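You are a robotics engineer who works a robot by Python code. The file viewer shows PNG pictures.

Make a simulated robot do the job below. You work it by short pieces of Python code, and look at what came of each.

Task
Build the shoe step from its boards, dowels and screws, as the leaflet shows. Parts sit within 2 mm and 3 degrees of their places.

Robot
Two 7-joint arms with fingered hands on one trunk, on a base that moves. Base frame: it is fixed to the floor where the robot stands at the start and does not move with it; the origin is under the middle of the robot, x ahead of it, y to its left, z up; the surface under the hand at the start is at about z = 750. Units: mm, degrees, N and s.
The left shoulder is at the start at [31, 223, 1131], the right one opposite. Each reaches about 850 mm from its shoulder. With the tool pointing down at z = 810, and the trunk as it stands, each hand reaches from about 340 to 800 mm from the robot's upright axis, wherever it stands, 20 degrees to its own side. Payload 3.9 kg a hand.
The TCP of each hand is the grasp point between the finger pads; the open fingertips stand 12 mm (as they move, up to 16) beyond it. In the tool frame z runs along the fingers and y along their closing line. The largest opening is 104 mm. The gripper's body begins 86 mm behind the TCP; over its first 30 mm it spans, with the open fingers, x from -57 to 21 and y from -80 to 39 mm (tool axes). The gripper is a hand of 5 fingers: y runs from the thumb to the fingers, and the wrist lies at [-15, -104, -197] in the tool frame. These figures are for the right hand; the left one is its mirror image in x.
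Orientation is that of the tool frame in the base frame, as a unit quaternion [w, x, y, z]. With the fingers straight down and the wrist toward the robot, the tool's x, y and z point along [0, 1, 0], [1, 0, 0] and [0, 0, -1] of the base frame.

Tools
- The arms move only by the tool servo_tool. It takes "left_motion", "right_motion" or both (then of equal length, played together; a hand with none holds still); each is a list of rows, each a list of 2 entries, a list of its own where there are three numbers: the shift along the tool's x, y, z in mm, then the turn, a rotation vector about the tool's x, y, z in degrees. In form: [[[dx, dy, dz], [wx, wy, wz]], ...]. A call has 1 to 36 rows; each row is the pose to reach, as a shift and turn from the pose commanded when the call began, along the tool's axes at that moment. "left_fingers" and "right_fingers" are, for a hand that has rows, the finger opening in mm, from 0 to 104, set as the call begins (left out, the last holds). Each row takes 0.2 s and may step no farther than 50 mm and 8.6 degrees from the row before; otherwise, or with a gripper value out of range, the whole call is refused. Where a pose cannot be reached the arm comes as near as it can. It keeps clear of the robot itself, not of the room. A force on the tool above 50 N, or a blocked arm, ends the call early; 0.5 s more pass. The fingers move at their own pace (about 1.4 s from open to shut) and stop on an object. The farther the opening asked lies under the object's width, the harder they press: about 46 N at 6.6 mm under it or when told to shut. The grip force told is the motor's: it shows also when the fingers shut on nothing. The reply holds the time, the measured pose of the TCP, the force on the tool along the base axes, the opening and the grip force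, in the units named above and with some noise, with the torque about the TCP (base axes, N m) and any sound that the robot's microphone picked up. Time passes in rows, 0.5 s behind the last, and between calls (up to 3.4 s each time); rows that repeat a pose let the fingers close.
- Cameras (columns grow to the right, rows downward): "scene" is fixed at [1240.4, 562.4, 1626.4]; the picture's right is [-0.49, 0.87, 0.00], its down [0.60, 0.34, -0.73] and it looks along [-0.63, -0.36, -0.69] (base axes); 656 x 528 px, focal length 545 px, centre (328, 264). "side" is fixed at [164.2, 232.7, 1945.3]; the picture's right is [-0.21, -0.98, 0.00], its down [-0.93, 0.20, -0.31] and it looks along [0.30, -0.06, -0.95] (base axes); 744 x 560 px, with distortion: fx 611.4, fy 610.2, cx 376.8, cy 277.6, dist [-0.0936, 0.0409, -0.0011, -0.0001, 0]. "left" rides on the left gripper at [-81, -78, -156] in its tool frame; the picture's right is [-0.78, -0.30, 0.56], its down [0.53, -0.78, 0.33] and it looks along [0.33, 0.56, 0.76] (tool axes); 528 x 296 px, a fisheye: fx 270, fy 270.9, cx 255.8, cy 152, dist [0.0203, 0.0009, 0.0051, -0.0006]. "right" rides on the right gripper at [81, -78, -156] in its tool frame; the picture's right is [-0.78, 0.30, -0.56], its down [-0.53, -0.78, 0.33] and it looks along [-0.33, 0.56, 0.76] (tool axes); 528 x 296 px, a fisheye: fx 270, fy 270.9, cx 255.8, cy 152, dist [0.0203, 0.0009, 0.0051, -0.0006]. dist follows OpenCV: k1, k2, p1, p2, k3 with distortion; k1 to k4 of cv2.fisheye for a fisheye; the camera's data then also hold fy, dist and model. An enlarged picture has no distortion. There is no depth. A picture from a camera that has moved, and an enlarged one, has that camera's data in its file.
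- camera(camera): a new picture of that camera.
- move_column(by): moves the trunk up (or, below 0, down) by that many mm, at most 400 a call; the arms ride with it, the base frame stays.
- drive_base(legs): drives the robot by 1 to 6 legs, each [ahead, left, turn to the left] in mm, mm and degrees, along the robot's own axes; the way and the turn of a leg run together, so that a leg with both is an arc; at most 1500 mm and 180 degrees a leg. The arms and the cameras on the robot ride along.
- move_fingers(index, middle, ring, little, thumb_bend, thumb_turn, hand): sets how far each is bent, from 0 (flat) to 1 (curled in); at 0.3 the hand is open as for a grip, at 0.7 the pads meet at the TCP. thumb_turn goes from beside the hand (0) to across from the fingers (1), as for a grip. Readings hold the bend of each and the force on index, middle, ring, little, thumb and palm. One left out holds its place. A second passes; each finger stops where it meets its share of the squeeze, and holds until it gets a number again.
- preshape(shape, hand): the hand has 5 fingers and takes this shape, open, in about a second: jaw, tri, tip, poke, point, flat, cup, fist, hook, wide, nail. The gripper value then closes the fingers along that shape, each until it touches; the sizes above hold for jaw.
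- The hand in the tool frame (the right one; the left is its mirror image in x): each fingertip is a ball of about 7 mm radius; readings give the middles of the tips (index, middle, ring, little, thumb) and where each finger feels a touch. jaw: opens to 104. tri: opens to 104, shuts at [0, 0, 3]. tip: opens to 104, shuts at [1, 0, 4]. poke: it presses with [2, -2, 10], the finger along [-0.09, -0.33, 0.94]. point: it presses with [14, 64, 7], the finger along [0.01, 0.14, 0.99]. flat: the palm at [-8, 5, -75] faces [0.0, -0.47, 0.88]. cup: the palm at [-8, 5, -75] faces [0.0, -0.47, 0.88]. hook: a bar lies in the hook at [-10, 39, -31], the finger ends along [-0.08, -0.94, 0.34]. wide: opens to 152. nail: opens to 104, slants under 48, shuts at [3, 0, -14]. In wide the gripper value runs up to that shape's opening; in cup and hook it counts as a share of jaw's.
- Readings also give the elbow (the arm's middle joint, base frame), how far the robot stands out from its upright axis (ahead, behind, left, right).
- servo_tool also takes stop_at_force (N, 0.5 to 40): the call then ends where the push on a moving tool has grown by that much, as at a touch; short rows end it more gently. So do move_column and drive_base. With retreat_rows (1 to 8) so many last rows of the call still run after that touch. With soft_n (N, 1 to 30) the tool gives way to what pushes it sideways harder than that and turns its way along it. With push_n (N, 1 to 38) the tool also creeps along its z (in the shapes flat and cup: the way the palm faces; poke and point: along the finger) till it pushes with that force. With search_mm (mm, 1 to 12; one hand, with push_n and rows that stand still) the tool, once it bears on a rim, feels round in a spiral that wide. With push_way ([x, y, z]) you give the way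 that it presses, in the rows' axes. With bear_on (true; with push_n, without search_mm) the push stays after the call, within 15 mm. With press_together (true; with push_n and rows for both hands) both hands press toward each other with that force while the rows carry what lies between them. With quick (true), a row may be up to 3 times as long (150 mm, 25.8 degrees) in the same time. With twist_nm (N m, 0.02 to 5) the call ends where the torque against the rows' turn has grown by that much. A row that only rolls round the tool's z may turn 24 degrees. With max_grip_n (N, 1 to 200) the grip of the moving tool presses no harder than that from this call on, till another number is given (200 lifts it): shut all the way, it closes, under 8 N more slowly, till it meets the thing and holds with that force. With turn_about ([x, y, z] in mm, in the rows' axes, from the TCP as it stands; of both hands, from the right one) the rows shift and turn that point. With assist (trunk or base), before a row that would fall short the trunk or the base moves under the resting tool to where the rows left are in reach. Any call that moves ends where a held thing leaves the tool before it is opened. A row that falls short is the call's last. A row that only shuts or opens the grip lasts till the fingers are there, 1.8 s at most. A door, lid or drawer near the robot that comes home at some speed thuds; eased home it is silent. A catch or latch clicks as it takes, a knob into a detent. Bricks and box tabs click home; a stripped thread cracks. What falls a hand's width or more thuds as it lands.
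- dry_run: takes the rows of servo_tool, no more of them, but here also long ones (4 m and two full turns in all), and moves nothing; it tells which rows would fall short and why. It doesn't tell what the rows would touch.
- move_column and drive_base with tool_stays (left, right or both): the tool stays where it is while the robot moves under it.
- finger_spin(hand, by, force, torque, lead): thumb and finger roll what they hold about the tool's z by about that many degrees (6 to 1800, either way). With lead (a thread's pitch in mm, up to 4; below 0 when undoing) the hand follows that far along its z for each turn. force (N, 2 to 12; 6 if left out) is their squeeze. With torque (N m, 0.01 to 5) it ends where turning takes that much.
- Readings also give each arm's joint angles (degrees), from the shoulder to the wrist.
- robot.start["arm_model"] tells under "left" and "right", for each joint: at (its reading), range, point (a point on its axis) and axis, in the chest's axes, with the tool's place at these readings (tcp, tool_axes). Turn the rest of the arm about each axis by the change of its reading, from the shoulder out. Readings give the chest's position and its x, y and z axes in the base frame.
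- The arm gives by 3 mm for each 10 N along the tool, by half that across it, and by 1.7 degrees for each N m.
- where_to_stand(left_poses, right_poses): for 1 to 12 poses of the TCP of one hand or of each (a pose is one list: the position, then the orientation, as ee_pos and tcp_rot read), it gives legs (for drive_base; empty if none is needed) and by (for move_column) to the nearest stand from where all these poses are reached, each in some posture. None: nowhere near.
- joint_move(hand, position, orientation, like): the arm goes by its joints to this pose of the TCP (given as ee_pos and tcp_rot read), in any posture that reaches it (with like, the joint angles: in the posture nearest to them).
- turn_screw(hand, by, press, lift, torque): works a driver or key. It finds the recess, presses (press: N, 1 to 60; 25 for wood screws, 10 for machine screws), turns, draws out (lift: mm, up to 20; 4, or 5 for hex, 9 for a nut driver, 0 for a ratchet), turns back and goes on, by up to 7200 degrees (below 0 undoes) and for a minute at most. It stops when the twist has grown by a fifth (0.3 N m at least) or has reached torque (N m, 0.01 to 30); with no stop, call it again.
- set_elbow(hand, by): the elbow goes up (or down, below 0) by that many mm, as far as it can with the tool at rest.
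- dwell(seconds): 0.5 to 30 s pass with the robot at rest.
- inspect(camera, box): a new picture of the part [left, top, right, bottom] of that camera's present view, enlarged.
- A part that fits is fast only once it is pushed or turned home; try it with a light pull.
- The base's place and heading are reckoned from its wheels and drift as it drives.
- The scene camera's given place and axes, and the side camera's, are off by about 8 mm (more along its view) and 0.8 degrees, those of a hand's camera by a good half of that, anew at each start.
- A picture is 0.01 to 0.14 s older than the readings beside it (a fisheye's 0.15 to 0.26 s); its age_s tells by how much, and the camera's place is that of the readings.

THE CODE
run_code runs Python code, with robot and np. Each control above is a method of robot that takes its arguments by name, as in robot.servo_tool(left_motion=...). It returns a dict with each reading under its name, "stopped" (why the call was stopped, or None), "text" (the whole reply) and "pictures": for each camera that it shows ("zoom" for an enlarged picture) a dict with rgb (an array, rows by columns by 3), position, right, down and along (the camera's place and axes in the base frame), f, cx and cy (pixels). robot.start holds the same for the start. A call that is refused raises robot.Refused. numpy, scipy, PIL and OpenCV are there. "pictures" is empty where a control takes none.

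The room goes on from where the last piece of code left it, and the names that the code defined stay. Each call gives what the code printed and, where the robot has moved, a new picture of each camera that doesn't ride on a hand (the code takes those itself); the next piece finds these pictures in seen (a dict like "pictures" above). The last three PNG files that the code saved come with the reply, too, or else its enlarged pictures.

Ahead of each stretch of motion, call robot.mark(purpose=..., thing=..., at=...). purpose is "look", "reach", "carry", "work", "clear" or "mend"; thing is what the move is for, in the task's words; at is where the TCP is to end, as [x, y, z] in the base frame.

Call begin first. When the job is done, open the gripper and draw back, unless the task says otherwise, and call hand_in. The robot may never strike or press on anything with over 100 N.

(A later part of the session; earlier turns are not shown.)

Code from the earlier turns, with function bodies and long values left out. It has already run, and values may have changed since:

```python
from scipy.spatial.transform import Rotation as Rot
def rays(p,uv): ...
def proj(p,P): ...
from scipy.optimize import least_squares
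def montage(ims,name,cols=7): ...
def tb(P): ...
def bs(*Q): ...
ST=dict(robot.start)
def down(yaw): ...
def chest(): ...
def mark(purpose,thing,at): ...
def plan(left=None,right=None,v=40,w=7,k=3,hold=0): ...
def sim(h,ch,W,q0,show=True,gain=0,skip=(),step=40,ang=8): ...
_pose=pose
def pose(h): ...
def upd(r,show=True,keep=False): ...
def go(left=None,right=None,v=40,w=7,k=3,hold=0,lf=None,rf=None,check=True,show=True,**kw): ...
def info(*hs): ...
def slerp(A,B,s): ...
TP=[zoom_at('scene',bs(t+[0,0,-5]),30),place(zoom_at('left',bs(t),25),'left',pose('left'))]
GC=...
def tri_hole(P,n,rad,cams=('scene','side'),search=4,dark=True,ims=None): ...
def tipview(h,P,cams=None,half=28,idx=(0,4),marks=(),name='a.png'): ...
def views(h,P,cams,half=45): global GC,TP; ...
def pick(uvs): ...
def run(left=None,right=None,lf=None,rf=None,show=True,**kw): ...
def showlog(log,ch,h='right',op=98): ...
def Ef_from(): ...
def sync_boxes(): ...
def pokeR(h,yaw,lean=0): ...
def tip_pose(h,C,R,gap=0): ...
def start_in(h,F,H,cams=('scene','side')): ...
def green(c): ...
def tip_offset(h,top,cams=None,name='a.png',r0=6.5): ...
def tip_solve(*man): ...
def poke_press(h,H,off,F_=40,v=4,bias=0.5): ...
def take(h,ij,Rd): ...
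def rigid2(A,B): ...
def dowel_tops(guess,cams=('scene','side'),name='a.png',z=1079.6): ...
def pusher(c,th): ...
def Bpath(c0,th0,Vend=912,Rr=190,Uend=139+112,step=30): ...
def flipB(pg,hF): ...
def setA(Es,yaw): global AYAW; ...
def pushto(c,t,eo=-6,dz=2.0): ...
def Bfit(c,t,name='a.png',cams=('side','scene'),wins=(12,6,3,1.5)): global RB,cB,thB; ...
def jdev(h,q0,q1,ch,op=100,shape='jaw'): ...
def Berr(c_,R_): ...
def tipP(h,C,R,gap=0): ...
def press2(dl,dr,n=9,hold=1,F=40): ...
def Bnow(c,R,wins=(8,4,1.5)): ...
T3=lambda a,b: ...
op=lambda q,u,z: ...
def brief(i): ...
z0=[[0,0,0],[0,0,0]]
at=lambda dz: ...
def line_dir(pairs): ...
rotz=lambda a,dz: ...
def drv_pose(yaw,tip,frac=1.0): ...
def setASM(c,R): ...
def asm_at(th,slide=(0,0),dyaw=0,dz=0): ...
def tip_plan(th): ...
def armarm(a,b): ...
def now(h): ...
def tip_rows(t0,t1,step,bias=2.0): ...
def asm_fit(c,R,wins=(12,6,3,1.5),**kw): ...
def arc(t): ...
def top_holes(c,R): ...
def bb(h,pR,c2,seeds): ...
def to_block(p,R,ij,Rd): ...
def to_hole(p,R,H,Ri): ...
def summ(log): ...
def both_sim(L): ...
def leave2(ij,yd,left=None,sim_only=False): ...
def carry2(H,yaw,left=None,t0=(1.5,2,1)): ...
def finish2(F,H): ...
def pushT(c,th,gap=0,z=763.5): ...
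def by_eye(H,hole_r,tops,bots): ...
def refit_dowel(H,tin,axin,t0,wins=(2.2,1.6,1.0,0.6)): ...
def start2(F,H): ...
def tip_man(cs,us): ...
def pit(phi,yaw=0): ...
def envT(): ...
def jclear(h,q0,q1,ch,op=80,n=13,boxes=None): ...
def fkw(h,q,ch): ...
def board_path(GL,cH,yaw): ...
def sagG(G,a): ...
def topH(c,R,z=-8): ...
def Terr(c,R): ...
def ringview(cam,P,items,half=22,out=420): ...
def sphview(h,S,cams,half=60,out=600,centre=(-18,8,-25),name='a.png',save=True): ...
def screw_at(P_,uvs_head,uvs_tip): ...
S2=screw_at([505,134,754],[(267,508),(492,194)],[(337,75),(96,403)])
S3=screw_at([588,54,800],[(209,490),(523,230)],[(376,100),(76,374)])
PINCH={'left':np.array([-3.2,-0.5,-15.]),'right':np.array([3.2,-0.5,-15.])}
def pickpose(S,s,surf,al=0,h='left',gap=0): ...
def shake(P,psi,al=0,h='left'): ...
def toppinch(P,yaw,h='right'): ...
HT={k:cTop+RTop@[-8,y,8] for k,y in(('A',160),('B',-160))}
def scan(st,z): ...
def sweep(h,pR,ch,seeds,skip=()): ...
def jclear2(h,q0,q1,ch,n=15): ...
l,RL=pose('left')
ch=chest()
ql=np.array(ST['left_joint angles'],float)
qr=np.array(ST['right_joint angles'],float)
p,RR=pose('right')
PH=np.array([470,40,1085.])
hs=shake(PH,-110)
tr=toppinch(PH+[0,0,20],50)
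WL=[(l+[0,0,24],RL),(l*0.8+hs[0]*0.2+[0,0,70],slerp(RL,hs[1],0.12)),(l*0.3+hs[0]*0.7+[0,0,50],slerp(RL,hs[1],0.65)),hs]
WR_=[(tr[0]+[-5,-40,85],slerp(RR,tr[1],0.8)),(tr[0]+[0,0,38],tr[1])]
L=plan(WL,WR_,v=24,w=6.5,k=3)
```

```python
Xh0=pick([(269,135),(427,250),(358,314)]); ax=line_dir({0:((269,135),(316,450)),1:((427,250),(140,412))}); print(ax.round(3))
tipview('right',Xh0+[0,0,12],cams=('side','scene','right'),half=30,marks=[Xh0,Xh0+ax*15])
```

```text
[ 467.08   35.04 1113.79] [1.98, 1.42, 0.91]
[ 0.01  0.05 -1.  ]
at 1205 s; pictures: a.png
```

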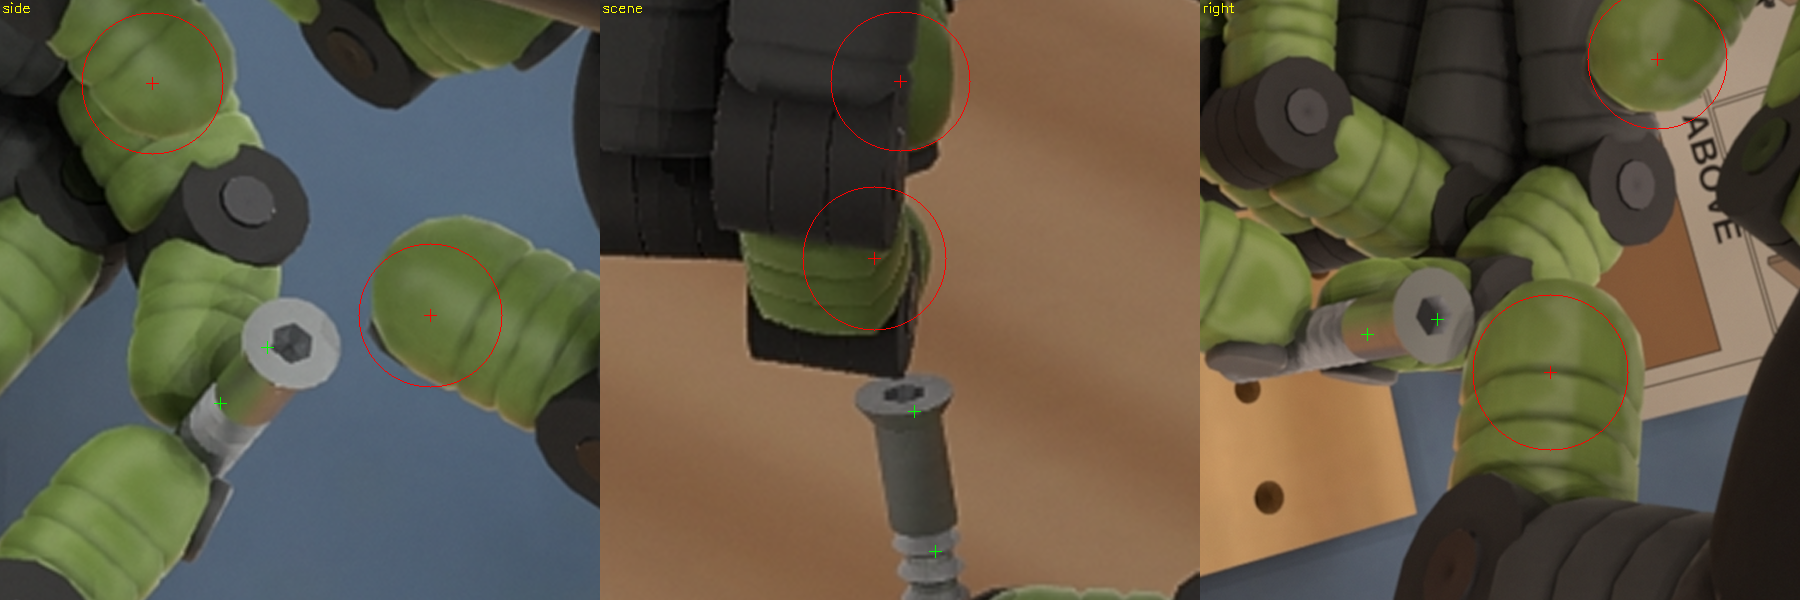

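```python
views('right',Xh0+[0,0,12],('side','scene','right'),30)
Xf=pick([(291,343),(304,394),None]); r_=tb(rays(TP[2],GC[2][1]((233,316)))[0]); c_=tb(TP[2]['position'])
s=least_squares(lambda d:np.r_[np.cross(Xf-d-c_,r_)/0.7,(d-[1.7,-0.7,0])/[0.7,0.7,1.5]],np.zeros(3)); dl=s.x; print('delta',dl.round(2))
p,RR=pose('right'); PINCH['right']=np.array([3.3,-1.0,-14.5])
tgt=Xf+7.5*ax-dl-RR@PINCH['right']; print(tgt.round(1),(tgt-p).round(1))
mark('reach','screw',tgt)
go(right=[(np.r_[tgt[:2],tgt[2]+20],RR),(tgt,RR)],v=7,k=1,hold=1); info('left')
tipview('right',Xf+7.5*ax,cams=('side','scene','right','left'),half=26,marks=[Xf,Xf+ax*7.5])
```

```text
[ 466.97   33.15 1115.04] [0.23, 0.23]
delta [ 1.57 -1.48 -0.47]
[ 468.7   33.7 1093.5] [ -4.1  -4.7 -34.5]
t=1206.2  
right p [ 468.7   33.7 1093.5] read-p [-1.7 -0.9  0.9] dR [-0.1  0.1 -0.1] F [ 0.4 -0.5 -0.5] M [-0.02  0.02 -0.04] gap 21.6 grip 0.1 ff [0.1, 0.1, 0.0, 0.0, 0.0, 0.1] q [85, 5, -79, 88, 80, -64, 8] elb [ 234. -298. 1242.]
left p [ 465.3   25.7 1081.8] read-p [-2.4 -1.1  1.4] dR [-0.3  0.1 -0. ] F [-0.  -0.6 -0.6] M [0.01 0.03 0.01] gap 0.6 grip 5.1 ff [4.2, 0.1, 0.0, 0.0, 4.4, 0.0] q [-3, 39, -4, 115, 107, -33, 26] elb [ 203.  434. 1007.]
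at 1206 s; pictures: scene, side, a.png
```

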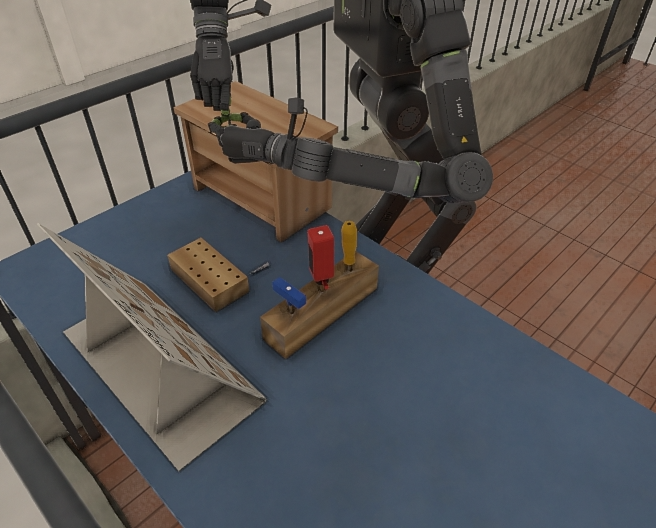

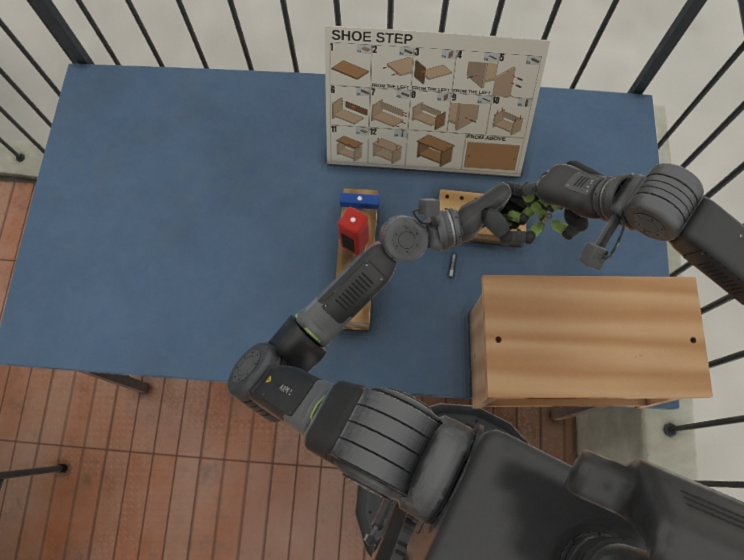

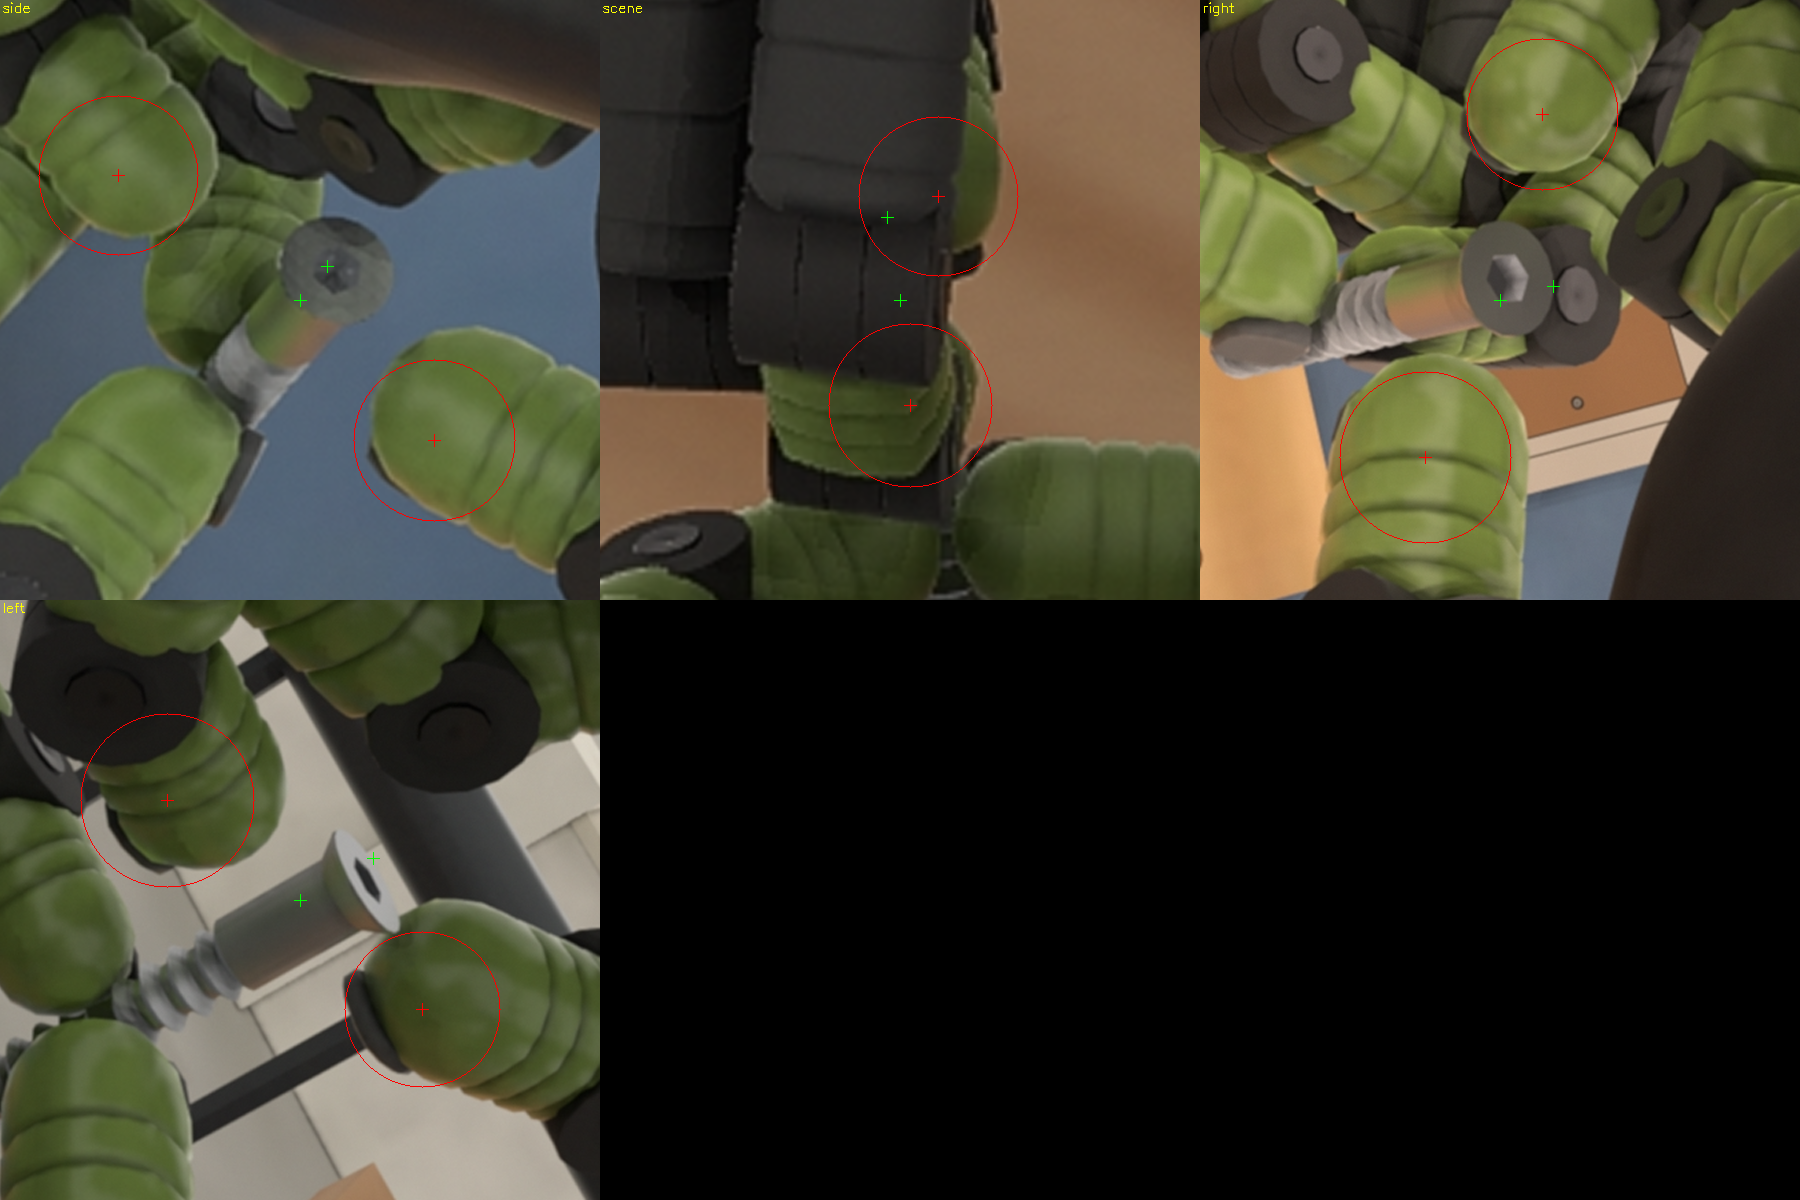

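```python
def rel3(P,cams,half,pairs):
    views('right',P,cams,half)
    def f(x): return np.concatenate([((proj(TP[i],bs(P+x))[0]-proj(TP[i],bs(P))[0])-(GC[i][1](a)-GC[i][1](b)))/TP[i]['f']*np.linalg.norm(TP[i]['position']-bs(P)) for i,(a,b) in pairs.items()])
    s=least_squares(f,np.zeros(3)); print('rel',s.x.round(2),'res',s.fun.round(2)); return s.x
x=rel3(Xf+7.5*ax,('side','right','left'),26,{0:((296,284),(337,271)),1:((285,272),(306,278)),2:((320,285),(368,280))})
p,RR=pose('right'); print('in tool',(RR.T@x).round(2), 'axis in tool',(RR.T@ax).round(3))
```

```text
rel [ 1.05  1.75 -3.97] res [ 0.75 -0.66 -0.18 -0.57 -0.16  0.73]
in tool [0.32 2.02 3.97] axis in tool [0.02 0.05 1.  ]
at 1206 s; pictures: 4272_zoom.png, 4274_zoom.png, 4276_zoom.png
```

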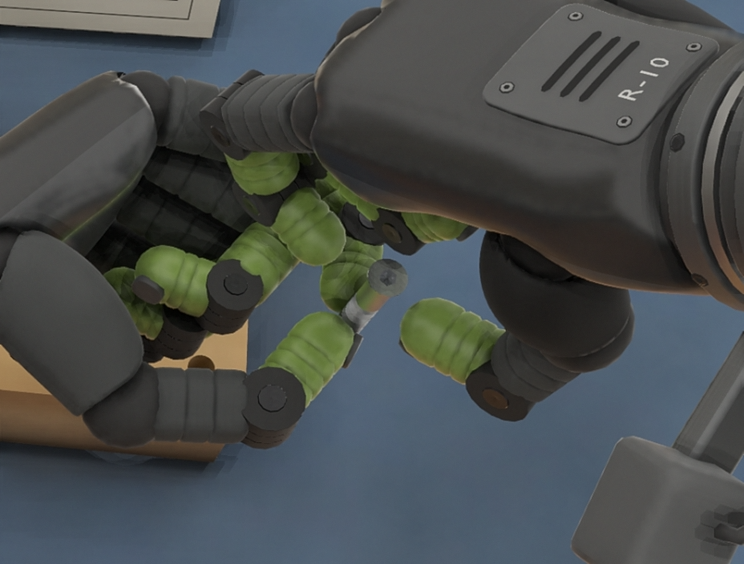

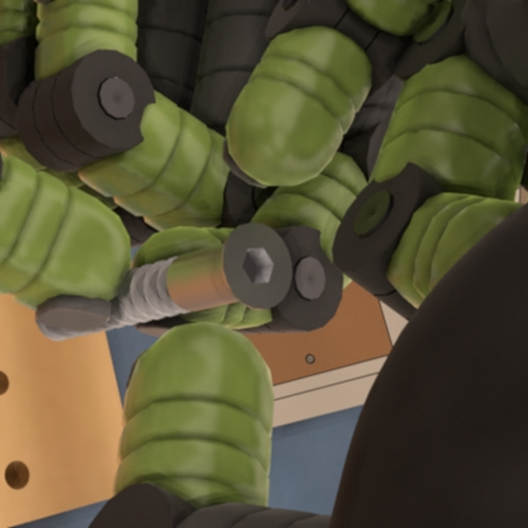

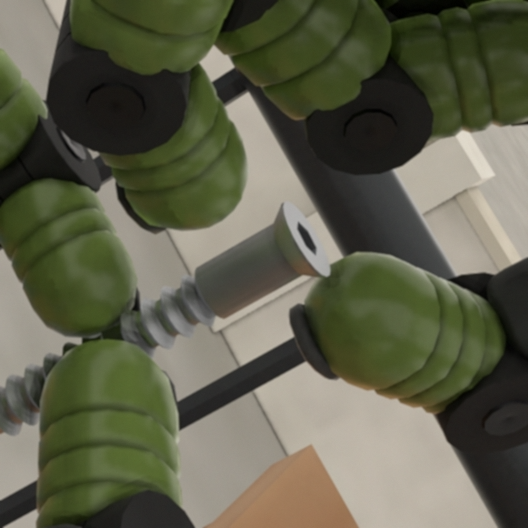

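```python
go(right=[(p+RR@[-0.3,0,3.6],RR)],v=4,k=1,show=False)
upd(robot.servo_tool(right_motion=[z0]*8,right_fingers=0,max_grip_n=5),keep=True); info()
print(ST['right_fingertips'],ST.get('right_touch'),ST['left_fingertips'],ST.get('left_touch'))
views('right',Xf+9*ax,('side','right','left'),26); montage([g[0] for g in GC],'a.png',3)
```

```text
t=1209.5  {'left_mean force': [-0.57, -0.25, -0.31], 'right_mean force': [0.74, 0.14, 0.13], 'right_touch': [[3.1, 1.4, -8.6], None, None, None, [4.2, -4.9, -15.0]]}
left p [ 465.3   25.7 1081.8] read-p [-2.3 -1.   1.3] dR [-0.3  0.1 -0. ] F [-1.8 -0.9 -0.6] M [-0.01 -0.    0.02] gap 0.2 grip 5.5 ff [4.0, 0.0, 0.1, 0.1, 4.6, 0.1] q [-3, 39, -4, 115, 107, -33, 26] elb [ 203.  434. 1007.]
right p [ 468.9   33.5 1089.9] read-p [-1.6  0.4  1.4] dR [-0.1  0.1 -0.1] F [1.5 0.7 0.9] M [ 0.04 -0.01  0.01] gap 2.4 grip 5.2 ff [4.9, 0.0, 0.0, 0.0, 3.4, 0.1] q [85, 5, -79, 87, 79, -63, 8] elb [ 236. -297. 1235.]
[[4.1, 7.2, -13.1], [-7.5, -3.0, -57.4], [-25.0, -5.8, -63.6], [-37.2, -5.9, -69.2], [3.1, -10.4, -15.2]] [[3.1, 1.4, -8.6], None, None, None, [4.2, -4.9, -15.0]] [[-4.1, 5.8, -13.7], [8.9, -2.8, -56.9], [25.0, -4.8, -63.7], [37.1, -6.1, -69.2], [-2.7, -11.7, -14.1]] [[-0.8, 0.0, -8.8], None, None, None, [-2.7, -5.9, -12.8]]
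at 1210 s; pictures: scene, side, a.png
```

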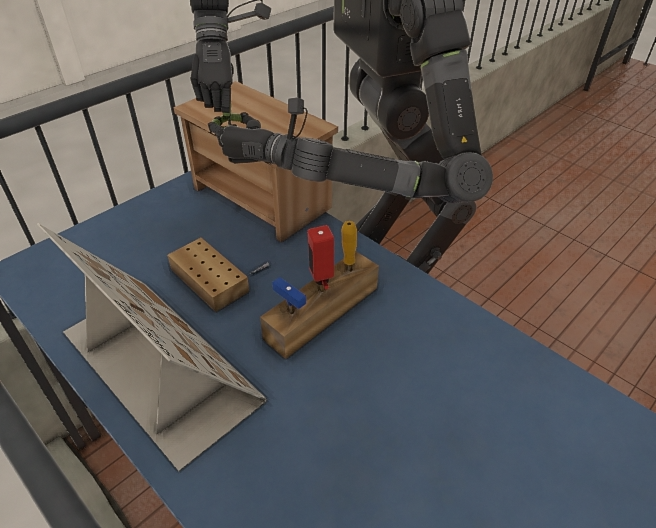

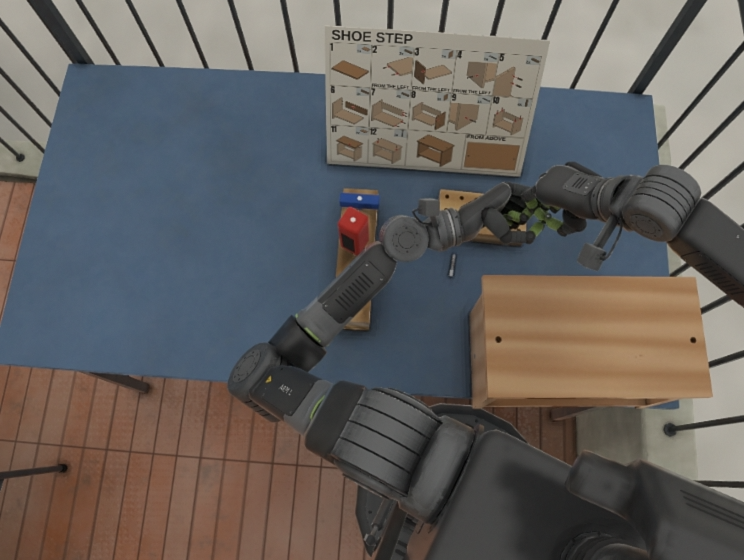

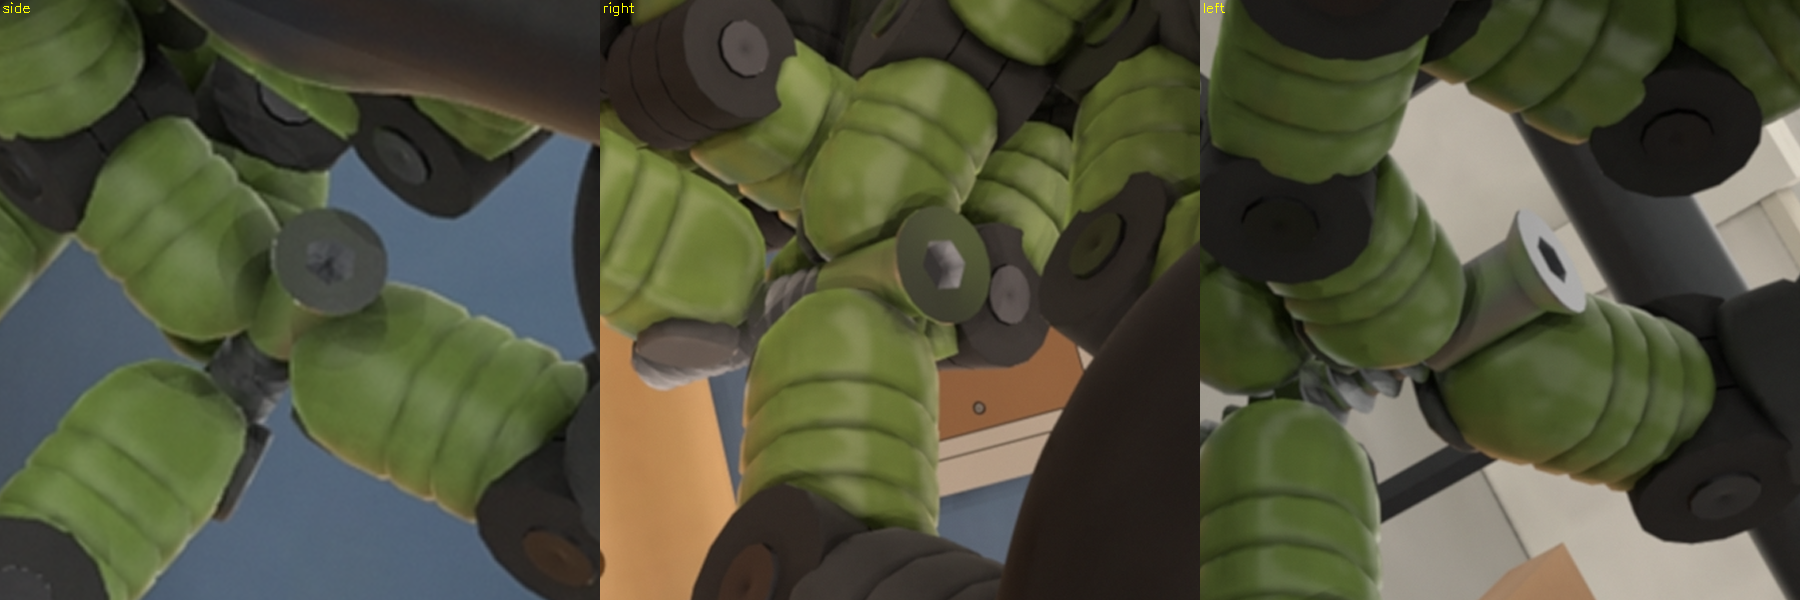

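```python
l,RL=pose('left'); mark('clear','screw',l+RL@[12,0,-42])
upd(robot.servo_tool(left_motion=[z0]*2,left_fingers=19),False,keep=True); print(ST['left_finger_gap'],ST['right_finger_gap'],ST['right_finger forces'])
assert ST['left_finger_gap']>12
go(left=[(l+RL@[4,0,-8],RL),(l+RL@[12,0,-42],RL)],v=14,k=1); info('right'); print(ST['right_fingertips'],ST.get('right_touch'))
views('right',Xf+22*ax,('side','scene','left','right'),34); montage([g[0] for g in GC],'a.png',2)
```

```text
18.7 2.4 [3.3, 0.0, 0.0, 0.0, 3.4, 0.0]
t=1212.5  {'right_touch': [[2.8, 0.8, -9.9], None, None, None, [2.6, -6.1, -12.1]]}
left p [ 479.7   65.2 1069.8] read-p [-0.3  1.   0.3] dR [-0.3  0.1 -0. ] F [-0.9 -0.4 -0.4] M [0.02 0.01 0.  ] gap 18.7 grip 0.0 ff [0.1, 0.0, 0.0, 0.1, 0.0, 0.0] q [-6, 38, 3, 110, 115, -41, 19] elb [ 192.  440. 1005.]
right p [ 468.9   33.5 1089.9] read-p [-1.8  0.3  1.2] dR [-0.1  0.1 -0.1] F [-0.2 -0.2 -0.8] M [ 0.02  0.06 -0.01] gap 1.9 grip 5.1 ff [4.1, 0.1, 0.0, 0.0, 4.5, 0.1] q [85, 5, -79, 87, 79, -63, 8] elb [ 234. -297. 1235.]
[[5.4, 6.0, -12.4], [-7.5, -3.0, -57.4], [-24.7, -5.0, -63.7], [-37.2, -5.9, -69.2], [3.1, -10.4, -15.2]] [[2.8, 0.8, -9.9], None, None, None, [2.6, -6.1, -12.1]]
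at 1213 s; pictures: scene, side, a.png
```

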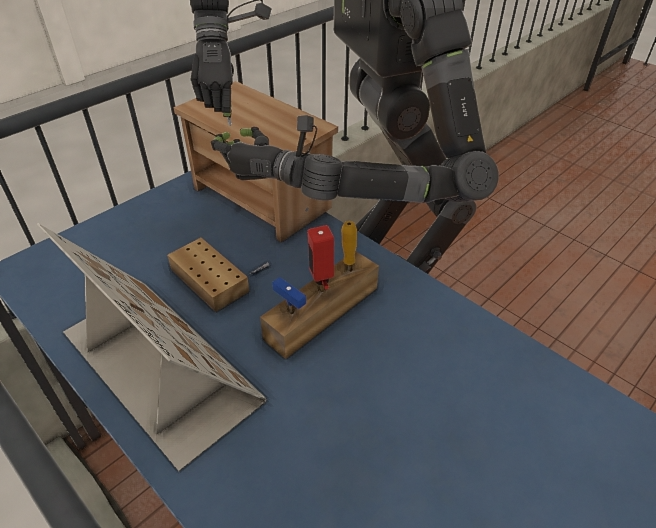

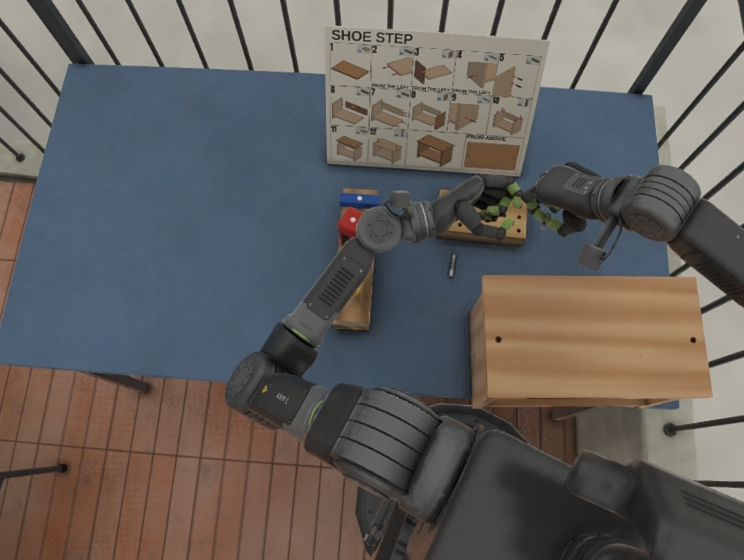

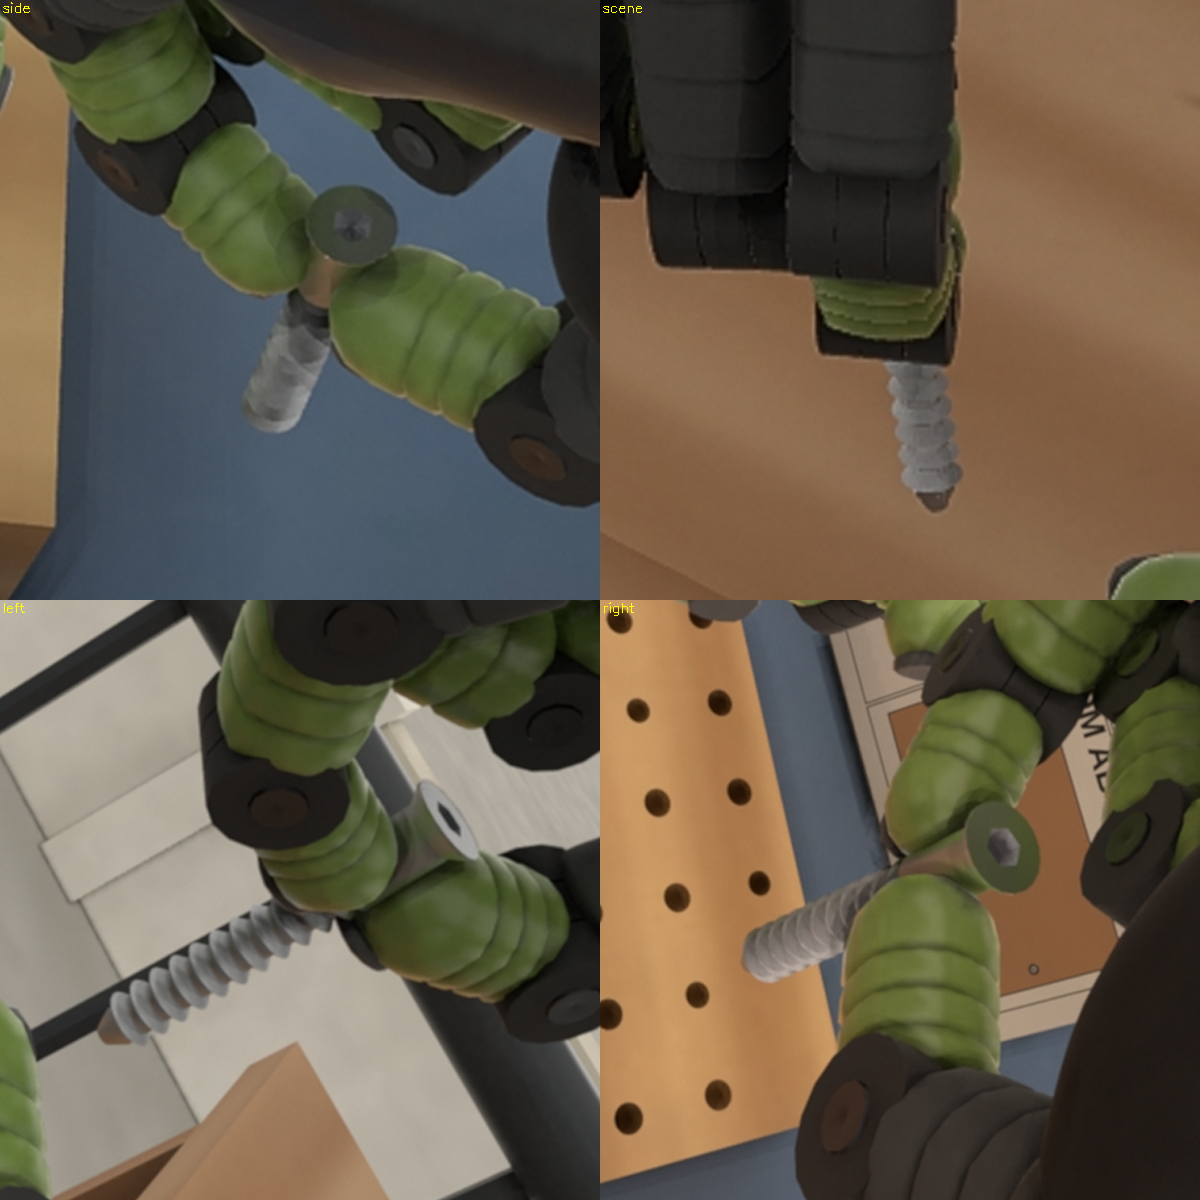

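```python
Xhd=pick([(351,224),None,(448,220),(403,247)]); Xtp=pick([(266,415),(335,510),(101,437),(150,362)])
ax=line_dir({0:((351,224),(268,410)),1:((316,370),(335,508)),2:((448,220),(101,437)),3:((403,247),(155,360))}); print(ax.round(3),((Xtp-Xhd)/np.linalg.norm(Xtp-Xhd)).round(3),np.linalg.norm(Xtp-Xhd).round(1))
p,RR=pose('right'); SA=RR.T@ax; ST_=RR.T@(pick([(266,415),(335,510),None,None])-p); print('axis in tool',SA.round(3),'tip in tool',ST_.round(1))
def screw_pose(yaw,tip):
    R=down(yaw); a=R@SA; R=Rot.from_rotvec(np.cross(a,[0,0,-1.])).as_matrix()@R; return np.array(tip,float)-R@ST_,R
for k in HT:
    X,res,pl=tri_hole(HT[k],np.array([0,0,1.]),5,search=3); print(k,HT[k].round(1),X if X is None else X.round(1),res,[a.round(1) for a in pl])
l,RL=pose('left'); ch=chest()
pb=screw_pose(30,HT['B']+[0,0,9]); WR_=[(np.array([420,-70,1085.]),slerp(RR,pb[1],0.4)),(pb[0]+[8,15,32],pb[1]),pb]
pk=pickpose(S2,25,750,4,gap=150); WL=[(l+[25,45,10],slerp(RL,pk[1],0.3)),(np.array([515,130,1020.]),slerp(RL,pk[1],0.8)),pk]
L=plan(WL,WR_,v=24,w=7,k=3); o=both_sim(L); showlog(o['left'][::3],ch,'left',20)
```

```text
[ 467.43   34.96 1112.88] [1.21, 0.55, 0.96]
[ 464.5    31.78 1063.61] [1.47, 0.85, 1.31, 1.04]
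[-0.05 -0.07 -1.  ] [-0.06 -0.06 -1.  ] 49.5
[ 464.59   31.11 1064.59] [0.51, 0.51]
axis in tool [-0.   -0.09  1.  ] tip in tool [ 1.8 -4.6 25.3]
A [303.5  83.6 990. ] [304.7  82.1 990.1] [1.53, 1.53] [array([305. ,  80.2, 990. ]), array([303.7,  83.3, 990. ])]
B [ 320.6 -235.9  990. ] [ 322.6 -239.5  987.4] [2.04, 2.04] [array([ 325.6, -237.9,  990. ]), array([ 320.5, -236.2,  990. ])]
left ((31, 'wrist', 'drv'), 32, np.float64(0.0), [20, 48, -22, 98, 80, -73, -56], array([ 298.,  436., 1060.]))
right ((73, 'hand', 'top'), 19, np.float64(0.0), [70, 62, -77, 124, 73, -49, 10], array([ -26., -477., 1211.]))
arm-arm (79, 'hand', 'hand')
[ 481.   68. 1070.] [ -4  39   3 109 115 -43  17] elb [ 198.  442. 1008.] dq 0 (31, 'wrist', 'drv') 223 [85] 0.0
[ 494.   92. 1076.] [  4  44   4 102 117 -57   6] elb [ 239.  447. 1028.] dq 0 (50, 'fore', 'drv') 254 [96] 0.0
[ 506.  112. 1073.] [ 14  48   0  96 116 -69  -7] elb [ 279.  447. 1054.] dq 0 (77, 'fore', 'drv') 273 [103] 0.0
[ 509.  119. 1052.] [ 21  49  -6  93 110 -77 -20] elb [ 304.  441. 1070.] dq 0 (90, 'fore', 'drv') 278 [98] 0.0
[ 513.  126. 1031.] [ 27  50 -11  95 102 -82 -32] elb [ 319.  437. 1083.] dq 0 (103, 'fore', 'drv') 281 [99] 0.0
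[514. 131. 986.] [ 26  50 -16  97  93 -81 -43] elb [ 317.  437. 1080.] dq 0 (95, 'fore', 'drv') 276 [88] 0.0
[511. 132. 916.] [ 21  49 -20  98  83 -75 -53] elb [ 303.  437. 1065.] dq 0 (64, 'fore', 'drv') 263 [77] 0.0
at 1213 s; pictures: 4302_zoom.png, 4304_zoom.png, 4306_zoom.png
```

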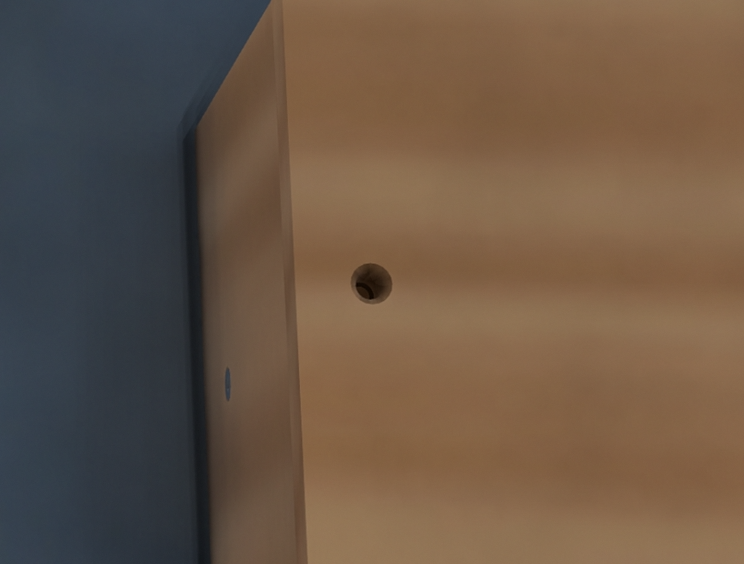

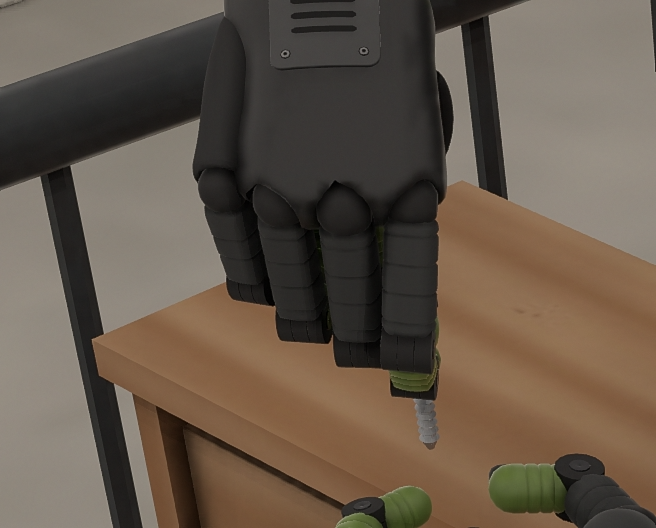

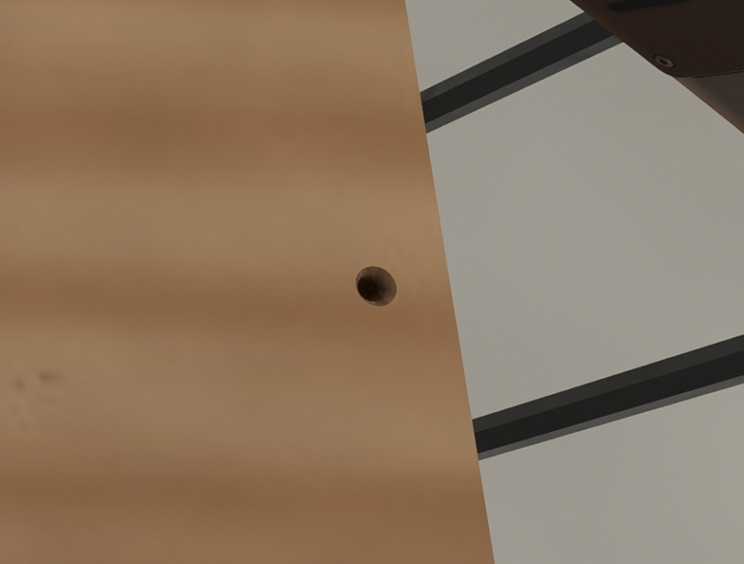

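```python
HT['A']=np.array([303.6,83.4,990.]); HT['B']=np.array([320.5,-236.1,990.])
mark('carry','screw',pb[0]-[0,0,25])
go(left=WL,right=WR_,v=26,w=7,k=3,hold=1); print(ST['right_fingertips'],ST.get('right_touch'))
views('right',HT['B']+[0,0,14],('side','scene','right'),28); montage([g[0] for g in GC],'a.png',3)
```

```text
t=1217.7  {'right_touch': [[2.3, 1.3, -10.7], None, None, None, [4.0, -6.6, -11.9]]}
left p [509.7 133.  892.3] read-p [-0.7  0.   2. ] dR [-0.4 -0.  -0.1] F [ 0.2 -0.2  0.3] M [-0.06 -0.02 -0.04] gap 18.8 grip 0.0 ff [0.0, 0.0, 0.1, 0.0, 0.0, 0.1] q [19, 48, -21, 98, 80, -73, -57] elb [ 295.  435. 1062.]
right p [ 323.6 -236.3 1024.6] read-p [-0.1 -2.2  0.2] dR [-0.1 -0.1  0.3] F [ 0.6 -0.4 -0.1] M [-0.03  0.    0.03] gap 1.4 grip 4.9 ff [4.6, 0.0, 0.0, 0.0, 4.8, 0.0] q [70, 62, -77, 124, 73, -49, 9] elb [ -26. -478. 1212.]
[[5.4, 6.0, -12.4], [-7.5, -3.0, -57.4], [-24.7, -5.0, -63.7], [-37.2, -5.9, -69.2], [3.1, -10.4, -15.2]] [[2.3, 1.3, -10.7], None, None, None, [4.0, -6.6, -11.9]]
at 1218 s; pictures: scene, side, a.png
```

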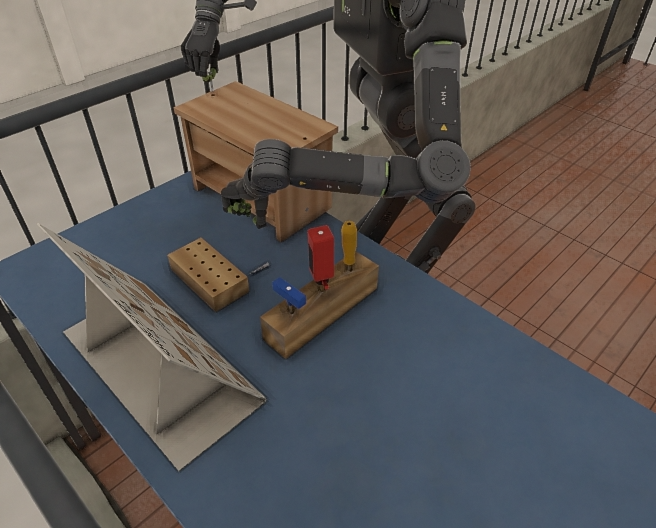

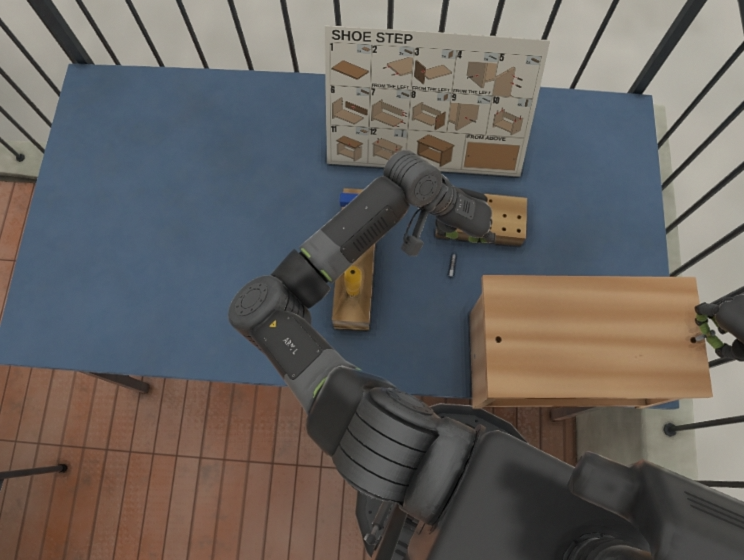

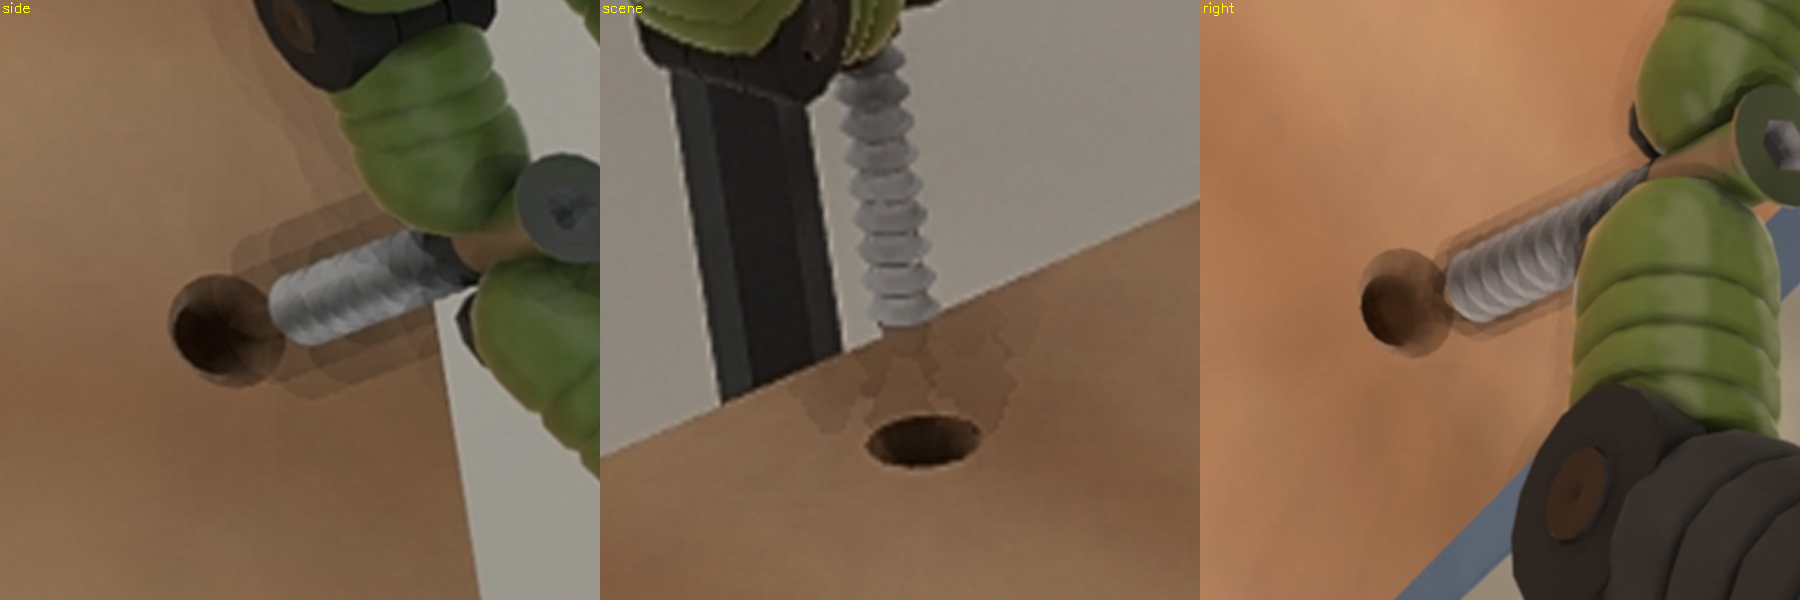

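```python
def rel3b(P,pairs):
    def f(x): return np.concatenate([((proj(TP[i],bs(P+x))[0]-proj(TP[i],bs(P))[0])-(GC[i][1](a)-GC[i][1](b)))/TP[i]['f']*np.linalg.norm(TP[i]['position']-bs(P)) for i,(a,b) in pairs.items()])
    s=least_squares(f,np.zeros(3)); print('rel',s.x.round(2),'res',s.fun.round(2)); return s.x
x=rel3b(HT['B'],{0:((306,309),(227,331)),1:((305,308),(324,441)),2:((280,287),(207,303))})
ax=line_dir({0:((306,309),(570,208)),1:((305,308),(272,90)),2:((280,287),(583,145))}); print(ax.round(3))
```

```text
rel [-0.55 -1.06 12.61] res [ 0.16  0.14 -0.19  0.04 -0.17 -0.22]
[ 0. -0. -1.]
at 1218 s; pictures: none, as the robot has not moved
```

```python
p,RR=pose('right'); z_0=_pose('right')[0][2]
r=go(right=[(p+np.r_[-x[:2],-5],RR),(p+np.r_[-x[:2],-8.6-21],RR)],v=4,k=1,stop_at_force=2)
print('in by',z_0-_pose('right')[0][2]-8.6,ST['right_fingertips'],ST.get('right_touch'))
views('right',HT['B']+[0,0,16],('side','scene','right'),28); montage([g[0] for g in GC],'a.png',3)
```

```text
t=1220.2 STOPPED: stopped in row 8 (right hand): the force on the tool changed by as much as was asked; the commanded pose now lies on the row's line, as far along as the tool got {'right_touch': [[3.9, 0.8, -10.3], None, None, None, [4.2, -5.8, -11.2]], 'stopped in row 8 (right hand)': "the force on the tool changed by as much as was asked; the commanded pose now lies on the row's line, as far along as the tool got"}
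right p [ 324.  -233.1  997.1] read-p [-0.1 -2.2  0.2] dR [-0.1 -0.1  0.3] F [-1.  -0.6  1.4] M [-0.02  0.02 -0.04] gap 1.6 grip 5.0 ff [4.7, 0.0, 0.0, 0.0, 5.2, 0.1] q [66, 62, -79, 123, 69, -46, 9] elb [ -26. -477. 1203.]
in by 18.9 [[5.4, 6.0, -12.4], [-7.5, -3.0, -57.4], [-24.7, -5.0, -63.7], [-37.2, -5.9, -69.2], [3.1, -10.4, -15.2]] [[3.9, 0.8, -10.3], None, None, None, [4.2, -5.8, -11.2]]
at 1220 s; pictures: scene, side, a.png
```

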